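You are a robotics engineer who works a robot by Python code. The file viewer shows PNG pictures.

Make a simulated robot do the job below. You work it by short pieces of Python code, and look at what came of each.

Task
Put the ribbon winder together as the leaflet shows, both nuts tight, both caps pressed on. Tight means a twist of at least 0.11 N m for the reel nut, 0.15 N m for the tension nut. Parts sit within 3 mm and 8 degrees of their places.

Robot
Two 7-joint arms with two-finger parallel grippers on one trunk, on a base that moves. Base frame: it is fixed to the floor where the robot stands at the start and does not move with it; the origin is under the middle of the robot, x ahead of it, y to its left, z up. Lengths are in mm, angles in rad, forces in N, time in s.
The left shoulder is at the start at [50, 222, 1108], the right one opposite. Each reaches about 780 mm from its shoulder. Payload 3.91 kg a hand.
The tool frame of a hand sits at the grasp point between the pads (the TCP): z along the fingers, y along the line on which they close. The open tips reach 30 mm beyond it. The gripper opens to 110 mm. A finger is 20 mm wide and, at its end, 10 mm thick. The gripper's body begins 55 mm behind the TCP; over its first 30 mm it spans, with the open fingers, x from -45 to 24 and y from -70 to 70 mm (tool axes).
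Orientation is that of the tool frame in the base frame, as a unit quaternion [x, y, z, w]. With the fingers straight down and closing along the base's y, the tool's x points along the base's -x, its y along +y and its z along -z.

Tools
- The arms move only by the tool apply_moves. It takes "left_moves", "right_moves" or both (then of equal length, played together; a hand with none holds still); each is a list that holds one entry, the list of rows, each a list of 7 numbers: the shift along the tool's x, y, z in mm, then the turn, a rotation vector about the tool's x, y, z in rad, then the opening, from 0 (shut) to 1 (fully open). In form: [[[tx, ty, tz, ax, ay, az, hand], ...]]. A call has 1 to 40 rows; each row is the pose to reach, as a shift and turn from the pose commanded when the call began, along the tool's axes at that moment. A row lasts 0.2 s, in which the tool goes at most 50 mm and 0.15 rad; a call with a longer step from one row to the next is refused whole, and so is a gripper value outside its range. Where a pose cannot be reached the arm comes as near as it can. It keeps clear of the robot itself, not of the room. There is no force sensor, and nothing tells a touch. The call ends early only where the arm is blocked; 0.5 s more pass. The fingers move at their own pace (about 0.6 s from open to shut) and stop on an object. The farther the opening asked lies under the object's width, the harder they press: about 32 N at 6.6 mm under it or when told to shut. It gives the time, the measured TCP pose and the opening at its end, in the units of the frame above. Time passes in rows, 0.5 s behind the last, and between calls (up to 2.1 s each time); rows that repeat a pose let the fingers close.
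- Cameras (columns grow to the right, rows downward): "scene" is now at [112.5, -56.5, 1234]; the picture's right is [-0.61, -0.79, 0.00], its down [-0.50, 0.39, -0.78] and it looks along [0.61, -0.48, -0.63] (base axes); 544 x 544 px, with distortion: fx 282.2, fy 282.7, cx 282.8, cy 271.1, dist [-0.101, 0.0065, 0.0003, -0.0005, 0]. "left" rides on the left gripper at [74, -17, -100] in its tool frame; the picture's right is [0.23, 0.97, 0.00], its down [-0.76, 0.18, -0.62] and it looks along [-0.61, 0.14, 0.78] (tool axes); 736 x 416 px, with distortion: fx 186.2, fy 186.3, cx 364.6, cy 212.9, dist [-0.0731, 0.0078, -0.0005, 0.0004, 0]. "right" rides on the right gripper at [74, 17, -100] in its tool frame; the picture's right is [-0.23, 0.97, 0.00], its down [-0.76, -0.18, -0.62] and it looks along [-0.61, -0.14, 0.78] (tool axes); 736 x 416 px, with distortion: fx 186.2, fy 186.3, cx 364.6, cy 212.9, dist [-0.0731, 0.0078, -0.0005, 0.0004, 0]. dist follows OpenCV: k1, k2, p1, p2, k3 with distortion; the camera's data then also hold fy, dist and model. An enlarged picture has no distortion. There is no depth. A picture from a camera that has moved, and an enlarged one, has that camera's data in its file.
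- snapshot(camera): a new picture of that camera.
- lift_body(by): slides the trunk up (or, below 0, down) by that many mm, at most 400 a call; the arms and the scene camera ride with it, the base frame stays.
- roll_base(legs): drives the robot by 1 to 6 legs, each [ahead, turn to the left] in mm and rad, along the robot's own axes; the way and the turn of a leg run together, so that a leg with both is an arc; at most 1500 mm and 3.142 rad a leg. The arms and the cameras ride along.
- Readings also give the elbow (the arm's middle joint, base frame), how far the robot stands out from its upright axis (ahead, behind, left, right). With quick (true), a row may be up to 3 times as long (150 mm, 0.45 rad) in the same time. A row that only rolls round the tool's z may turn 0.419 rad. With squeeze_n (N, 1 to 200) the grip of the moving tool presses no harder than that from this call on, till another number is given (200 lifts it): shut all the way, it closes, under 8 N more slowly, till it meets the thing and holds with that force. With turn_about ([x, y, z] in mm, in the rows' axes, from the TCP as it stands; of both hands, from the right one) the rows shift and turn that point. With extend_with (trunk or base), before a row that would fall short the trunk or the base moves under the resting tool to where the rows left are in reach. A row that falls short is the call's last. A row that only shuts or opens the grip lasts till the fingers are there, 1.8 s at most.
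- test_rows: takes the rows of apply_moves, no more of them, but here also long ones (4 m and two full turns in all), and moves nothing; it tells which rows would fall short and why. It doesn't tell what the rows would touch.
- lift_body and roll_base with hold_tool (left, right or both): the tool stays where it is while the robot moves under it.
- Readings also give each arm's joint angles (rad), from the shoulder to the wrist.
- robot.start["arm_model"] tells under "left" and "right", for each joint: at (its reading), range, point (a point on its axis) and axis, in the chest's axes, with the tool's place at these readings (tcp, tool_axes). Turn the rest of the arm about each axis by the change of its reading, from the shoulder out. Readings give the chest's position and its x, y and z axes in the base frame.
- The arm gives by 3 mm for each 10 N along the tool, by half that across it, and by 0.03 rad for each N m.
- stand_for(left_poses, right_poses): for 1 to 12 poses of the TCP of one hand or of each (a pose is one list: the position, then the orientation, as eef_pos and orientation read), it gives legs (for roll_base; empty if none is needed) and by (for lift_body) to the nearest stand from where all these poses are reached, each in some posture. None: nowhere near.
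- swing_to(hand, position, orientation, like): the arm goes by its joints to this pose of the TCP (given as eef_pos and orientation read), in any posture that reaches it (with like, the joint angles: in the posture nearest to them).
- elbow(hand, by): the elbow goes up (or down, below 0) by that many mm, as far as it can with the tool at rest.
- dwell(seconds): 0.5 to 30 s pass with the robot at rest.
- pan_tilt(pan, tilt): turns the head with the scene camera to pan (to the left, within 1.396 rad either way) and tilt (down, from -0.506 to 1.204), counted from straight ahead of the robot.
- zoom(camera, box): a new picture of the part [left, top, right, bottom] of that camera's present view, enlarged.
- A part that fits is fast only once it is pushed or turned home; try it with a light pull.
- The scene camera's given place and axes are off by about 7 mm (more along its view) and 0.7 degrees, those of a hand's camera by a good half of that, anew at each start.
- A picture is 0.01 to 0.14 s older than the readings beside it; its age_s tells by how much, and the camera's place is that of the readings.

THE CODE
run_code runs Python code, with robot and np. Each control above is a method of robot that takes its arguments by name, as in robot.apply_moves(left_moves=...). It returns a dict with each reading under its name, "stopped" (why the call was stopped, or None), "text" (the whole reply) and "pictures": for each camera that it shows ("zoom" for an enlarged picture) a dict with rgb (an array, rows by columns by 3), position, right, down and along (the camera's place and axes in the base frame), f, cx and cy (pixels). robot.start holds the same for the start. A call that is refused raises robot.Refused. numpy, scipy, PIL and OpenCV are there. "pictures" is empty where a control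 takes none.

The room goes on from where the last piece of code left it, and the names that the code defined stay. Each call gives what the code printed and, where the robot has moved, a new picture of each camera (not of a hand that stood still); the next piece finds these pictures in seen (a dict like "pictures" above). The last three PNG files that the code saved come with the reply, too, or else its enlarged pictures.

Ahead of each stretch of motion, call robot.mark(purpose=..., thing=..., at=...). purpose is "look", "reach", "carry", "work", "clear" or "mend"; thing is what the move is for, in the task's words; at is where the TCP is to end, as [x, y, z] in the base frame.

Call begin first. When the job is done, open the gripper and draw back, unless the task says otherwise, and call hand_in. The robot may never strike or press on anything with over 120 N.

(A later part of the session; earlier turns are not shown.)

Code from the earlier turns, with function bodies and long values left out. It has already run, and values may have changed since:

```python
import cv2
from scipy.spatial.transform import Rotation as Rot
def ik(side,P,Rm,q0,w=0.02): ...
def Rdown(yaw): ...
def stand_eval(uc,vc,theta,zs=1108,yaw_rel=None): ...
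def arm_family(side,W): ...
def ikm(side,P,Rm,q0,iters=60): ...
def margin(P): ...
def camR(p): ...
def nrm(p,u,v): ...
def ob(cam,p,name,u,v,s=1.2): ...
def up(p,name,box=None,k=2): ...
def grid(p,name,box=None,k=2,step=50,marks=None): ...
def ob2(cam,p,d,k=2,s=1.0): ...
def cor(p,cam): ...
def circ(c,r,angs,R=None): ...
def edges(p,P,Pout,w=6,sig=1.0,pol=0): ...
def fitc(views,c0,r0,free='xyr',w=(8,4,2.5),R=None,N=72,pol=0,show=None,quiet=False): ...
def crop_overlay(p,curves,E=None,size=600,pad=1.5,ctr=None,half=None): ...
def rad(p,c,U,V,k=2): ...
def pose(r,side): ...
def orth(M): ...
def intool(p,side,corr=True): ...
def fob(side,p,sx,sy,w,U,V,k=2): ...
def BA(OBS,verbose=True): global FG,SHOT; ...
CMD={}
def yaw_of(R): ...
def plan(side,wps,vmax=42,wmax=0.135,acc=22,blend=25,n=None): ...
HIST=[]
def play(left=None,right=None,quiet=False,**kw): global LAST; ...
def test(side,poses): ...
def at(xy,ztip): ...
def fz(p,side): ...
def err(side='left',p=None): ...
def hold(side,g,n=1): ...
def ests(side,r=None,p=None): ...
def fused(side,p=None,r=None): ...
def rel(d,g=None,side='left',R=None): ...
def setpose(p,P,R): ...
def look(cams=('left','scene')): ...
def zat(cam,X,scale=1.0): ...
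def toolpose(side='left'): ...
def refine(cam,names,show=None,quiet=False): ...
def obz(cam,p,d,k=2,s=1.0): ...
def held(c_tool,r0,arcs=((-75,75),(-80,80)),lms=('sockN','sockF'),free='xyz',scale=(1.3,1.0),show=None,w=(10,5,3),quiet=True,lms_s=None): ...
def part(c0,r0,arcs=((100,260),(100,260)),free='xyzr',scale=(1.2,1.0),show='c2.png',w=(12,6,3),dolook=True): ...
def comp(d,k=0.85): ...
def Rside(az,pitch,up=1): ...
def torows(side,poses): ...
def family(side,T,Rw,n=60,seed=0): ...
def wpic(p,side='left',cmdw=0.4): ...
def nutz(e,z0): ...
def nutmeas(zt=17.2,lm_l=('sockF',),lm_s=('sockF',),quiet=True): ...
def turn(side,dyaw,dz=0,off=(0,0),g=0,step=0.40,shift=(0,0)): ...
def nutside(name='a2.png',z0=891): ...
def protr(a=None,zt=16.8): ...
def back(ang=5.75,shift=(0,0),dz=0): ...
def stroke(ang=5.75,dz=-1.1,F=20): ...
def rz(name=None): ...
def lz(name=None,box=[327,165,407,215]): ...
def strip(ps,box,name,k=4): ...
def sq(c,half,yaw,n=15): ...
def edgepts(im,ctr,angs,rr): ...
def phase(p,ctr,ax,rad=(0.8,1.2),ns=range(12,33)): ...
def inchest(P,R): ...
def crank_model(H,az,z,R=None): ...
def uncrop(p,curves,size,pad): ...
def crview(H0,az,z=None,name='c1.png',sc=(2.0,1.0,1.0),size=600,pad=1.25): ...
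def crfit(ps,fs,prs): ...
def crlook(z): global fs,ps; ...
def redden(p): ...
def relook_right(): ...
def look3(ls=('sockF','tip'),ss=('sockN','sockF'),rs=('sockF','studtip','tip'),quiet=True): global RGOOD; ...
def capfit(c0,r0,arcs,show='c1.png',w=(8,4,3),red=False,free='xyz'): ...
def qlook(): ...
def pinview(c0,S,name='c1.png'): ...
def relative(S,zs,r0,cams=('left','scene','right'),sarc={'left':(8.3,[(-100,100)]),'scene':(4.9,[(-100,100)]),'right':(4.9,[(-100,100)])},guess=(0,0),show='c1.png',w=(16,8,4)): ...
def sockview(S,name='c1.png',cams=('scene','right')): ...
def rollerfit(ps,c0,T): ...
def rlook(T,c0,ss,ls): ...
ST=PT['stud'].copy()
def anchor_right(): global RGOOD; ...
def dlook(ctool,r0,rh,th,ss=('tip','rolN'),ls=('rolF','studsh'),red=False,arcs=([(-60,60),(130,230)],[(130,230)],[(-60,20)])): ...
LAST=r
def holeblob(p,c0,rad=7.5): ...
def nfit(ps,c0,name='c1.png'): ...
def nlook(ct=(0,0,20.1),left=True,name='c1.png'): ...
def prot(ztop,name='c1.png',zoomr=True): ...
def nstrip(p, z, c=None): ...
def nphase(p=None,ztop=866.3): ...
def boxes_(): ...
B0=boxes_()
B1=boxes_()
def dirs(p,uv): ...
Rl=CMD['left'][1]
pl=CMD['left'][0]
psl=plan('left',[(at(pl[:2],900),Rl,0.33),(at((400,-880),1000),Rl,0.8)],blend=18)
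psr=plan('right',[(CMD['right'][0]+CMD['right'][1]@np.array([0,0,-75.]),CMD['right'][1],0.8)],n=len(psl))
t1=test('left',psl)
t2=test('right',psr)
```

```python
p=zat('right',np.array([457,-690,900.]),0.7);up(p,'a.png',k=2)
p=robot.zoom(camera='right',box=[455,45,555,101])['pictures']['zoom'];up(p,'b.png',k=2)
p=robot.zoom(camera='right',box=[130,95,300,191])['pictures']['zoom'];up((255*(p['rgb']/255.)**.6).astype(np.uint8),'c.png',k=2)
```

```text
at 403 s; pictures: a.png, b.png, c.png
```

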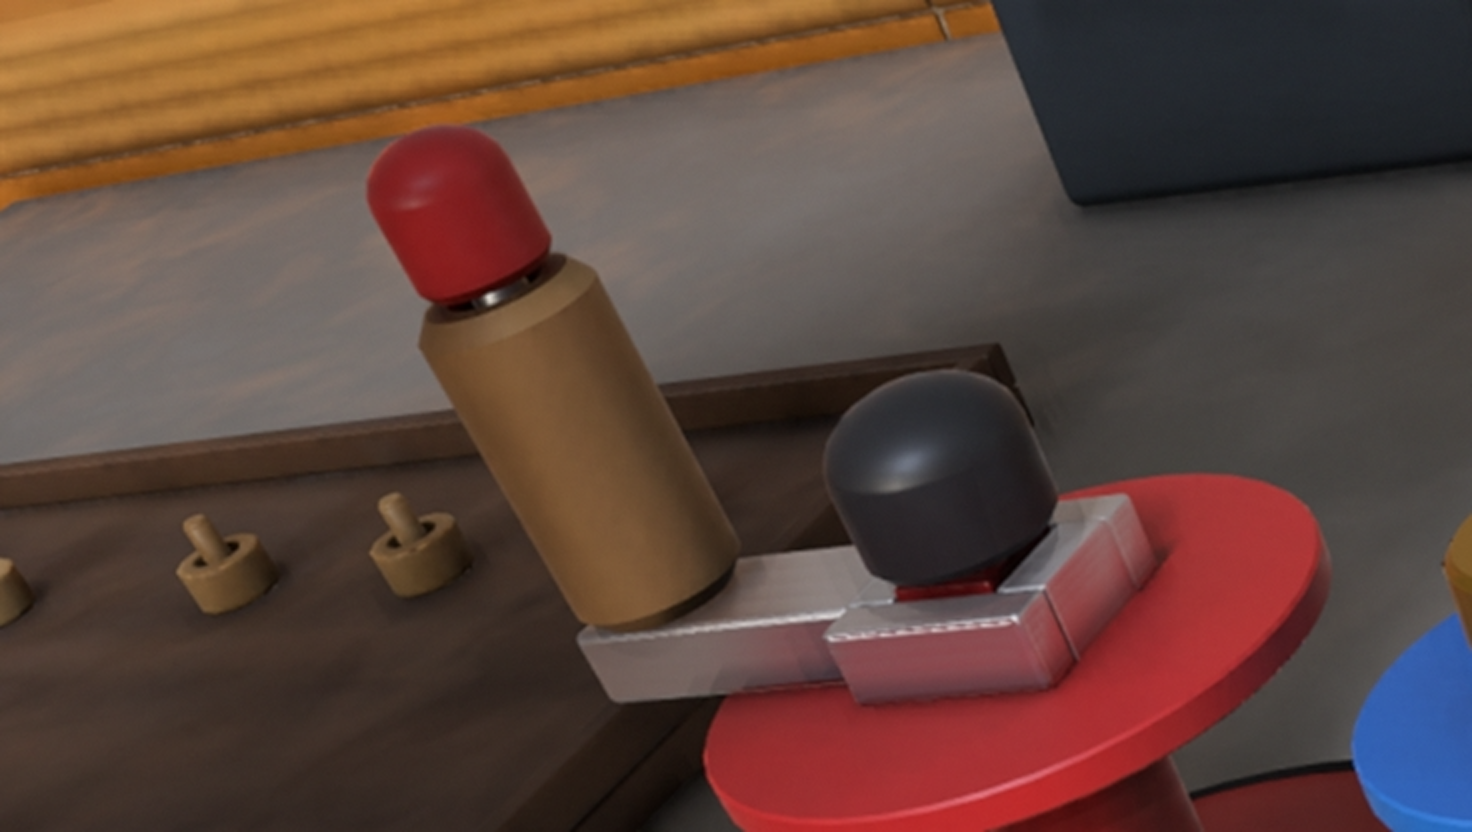

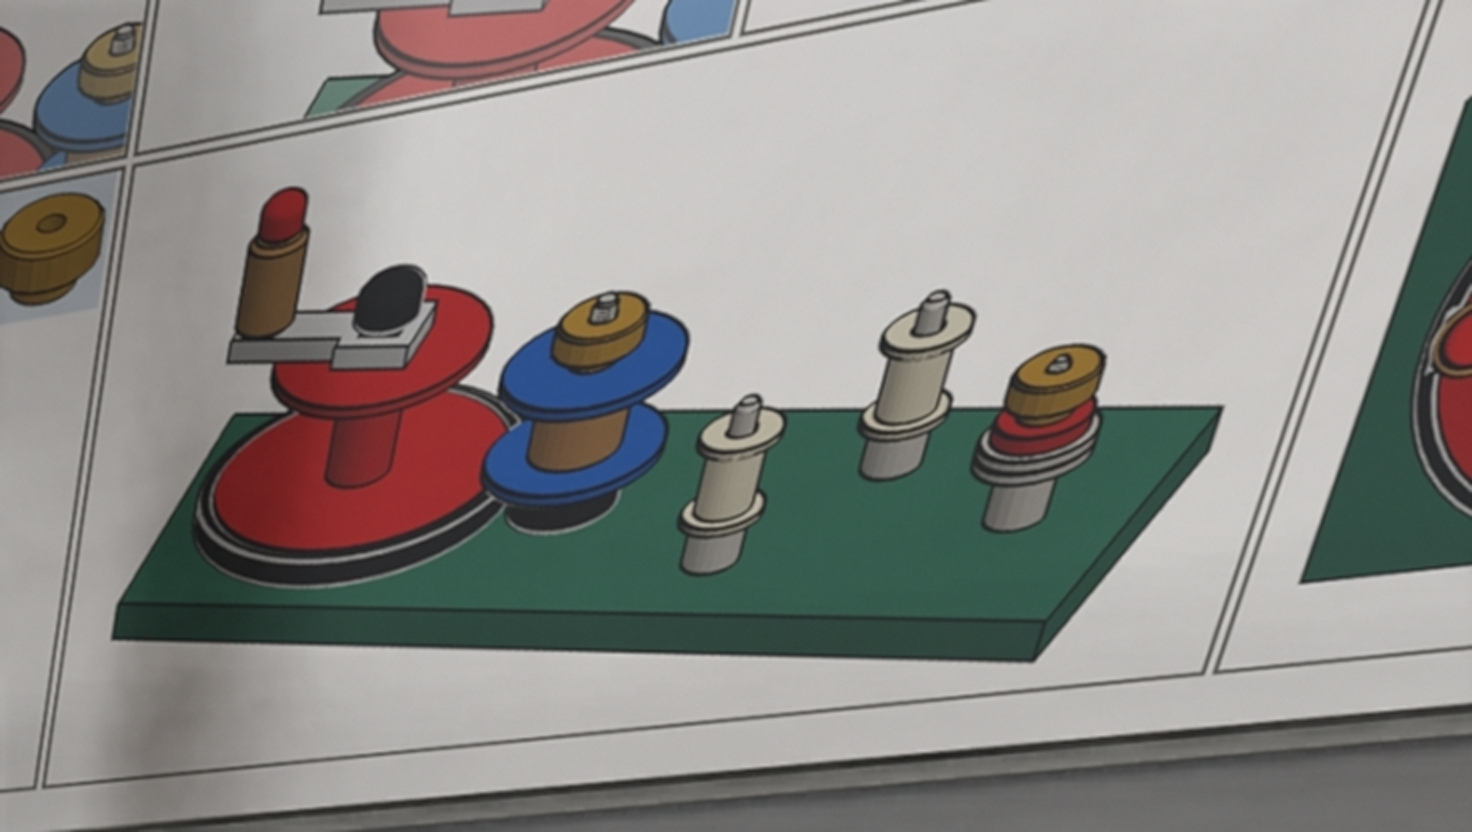

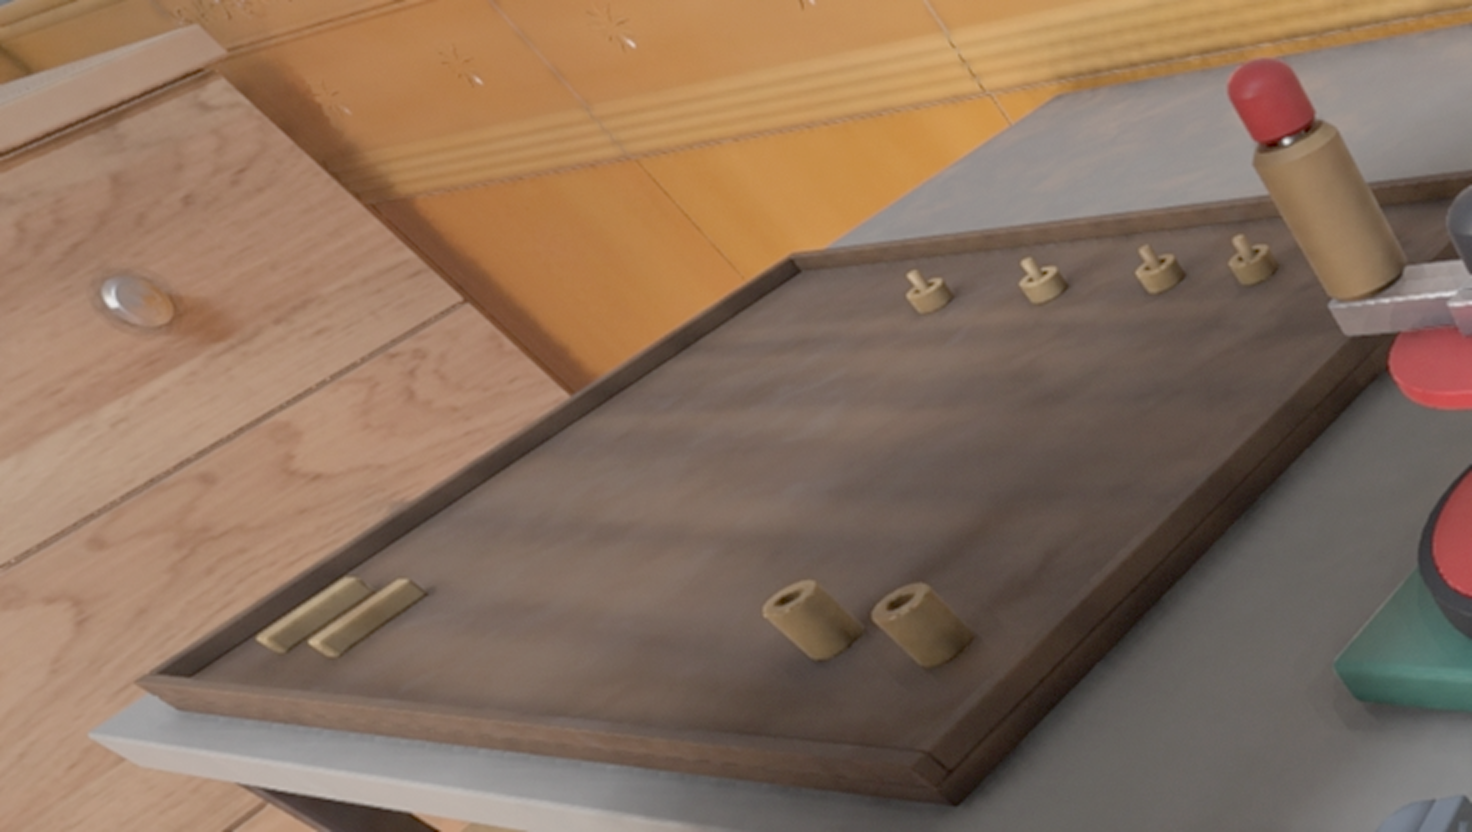

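Request:
hand_in()

```text
Handed in.
```

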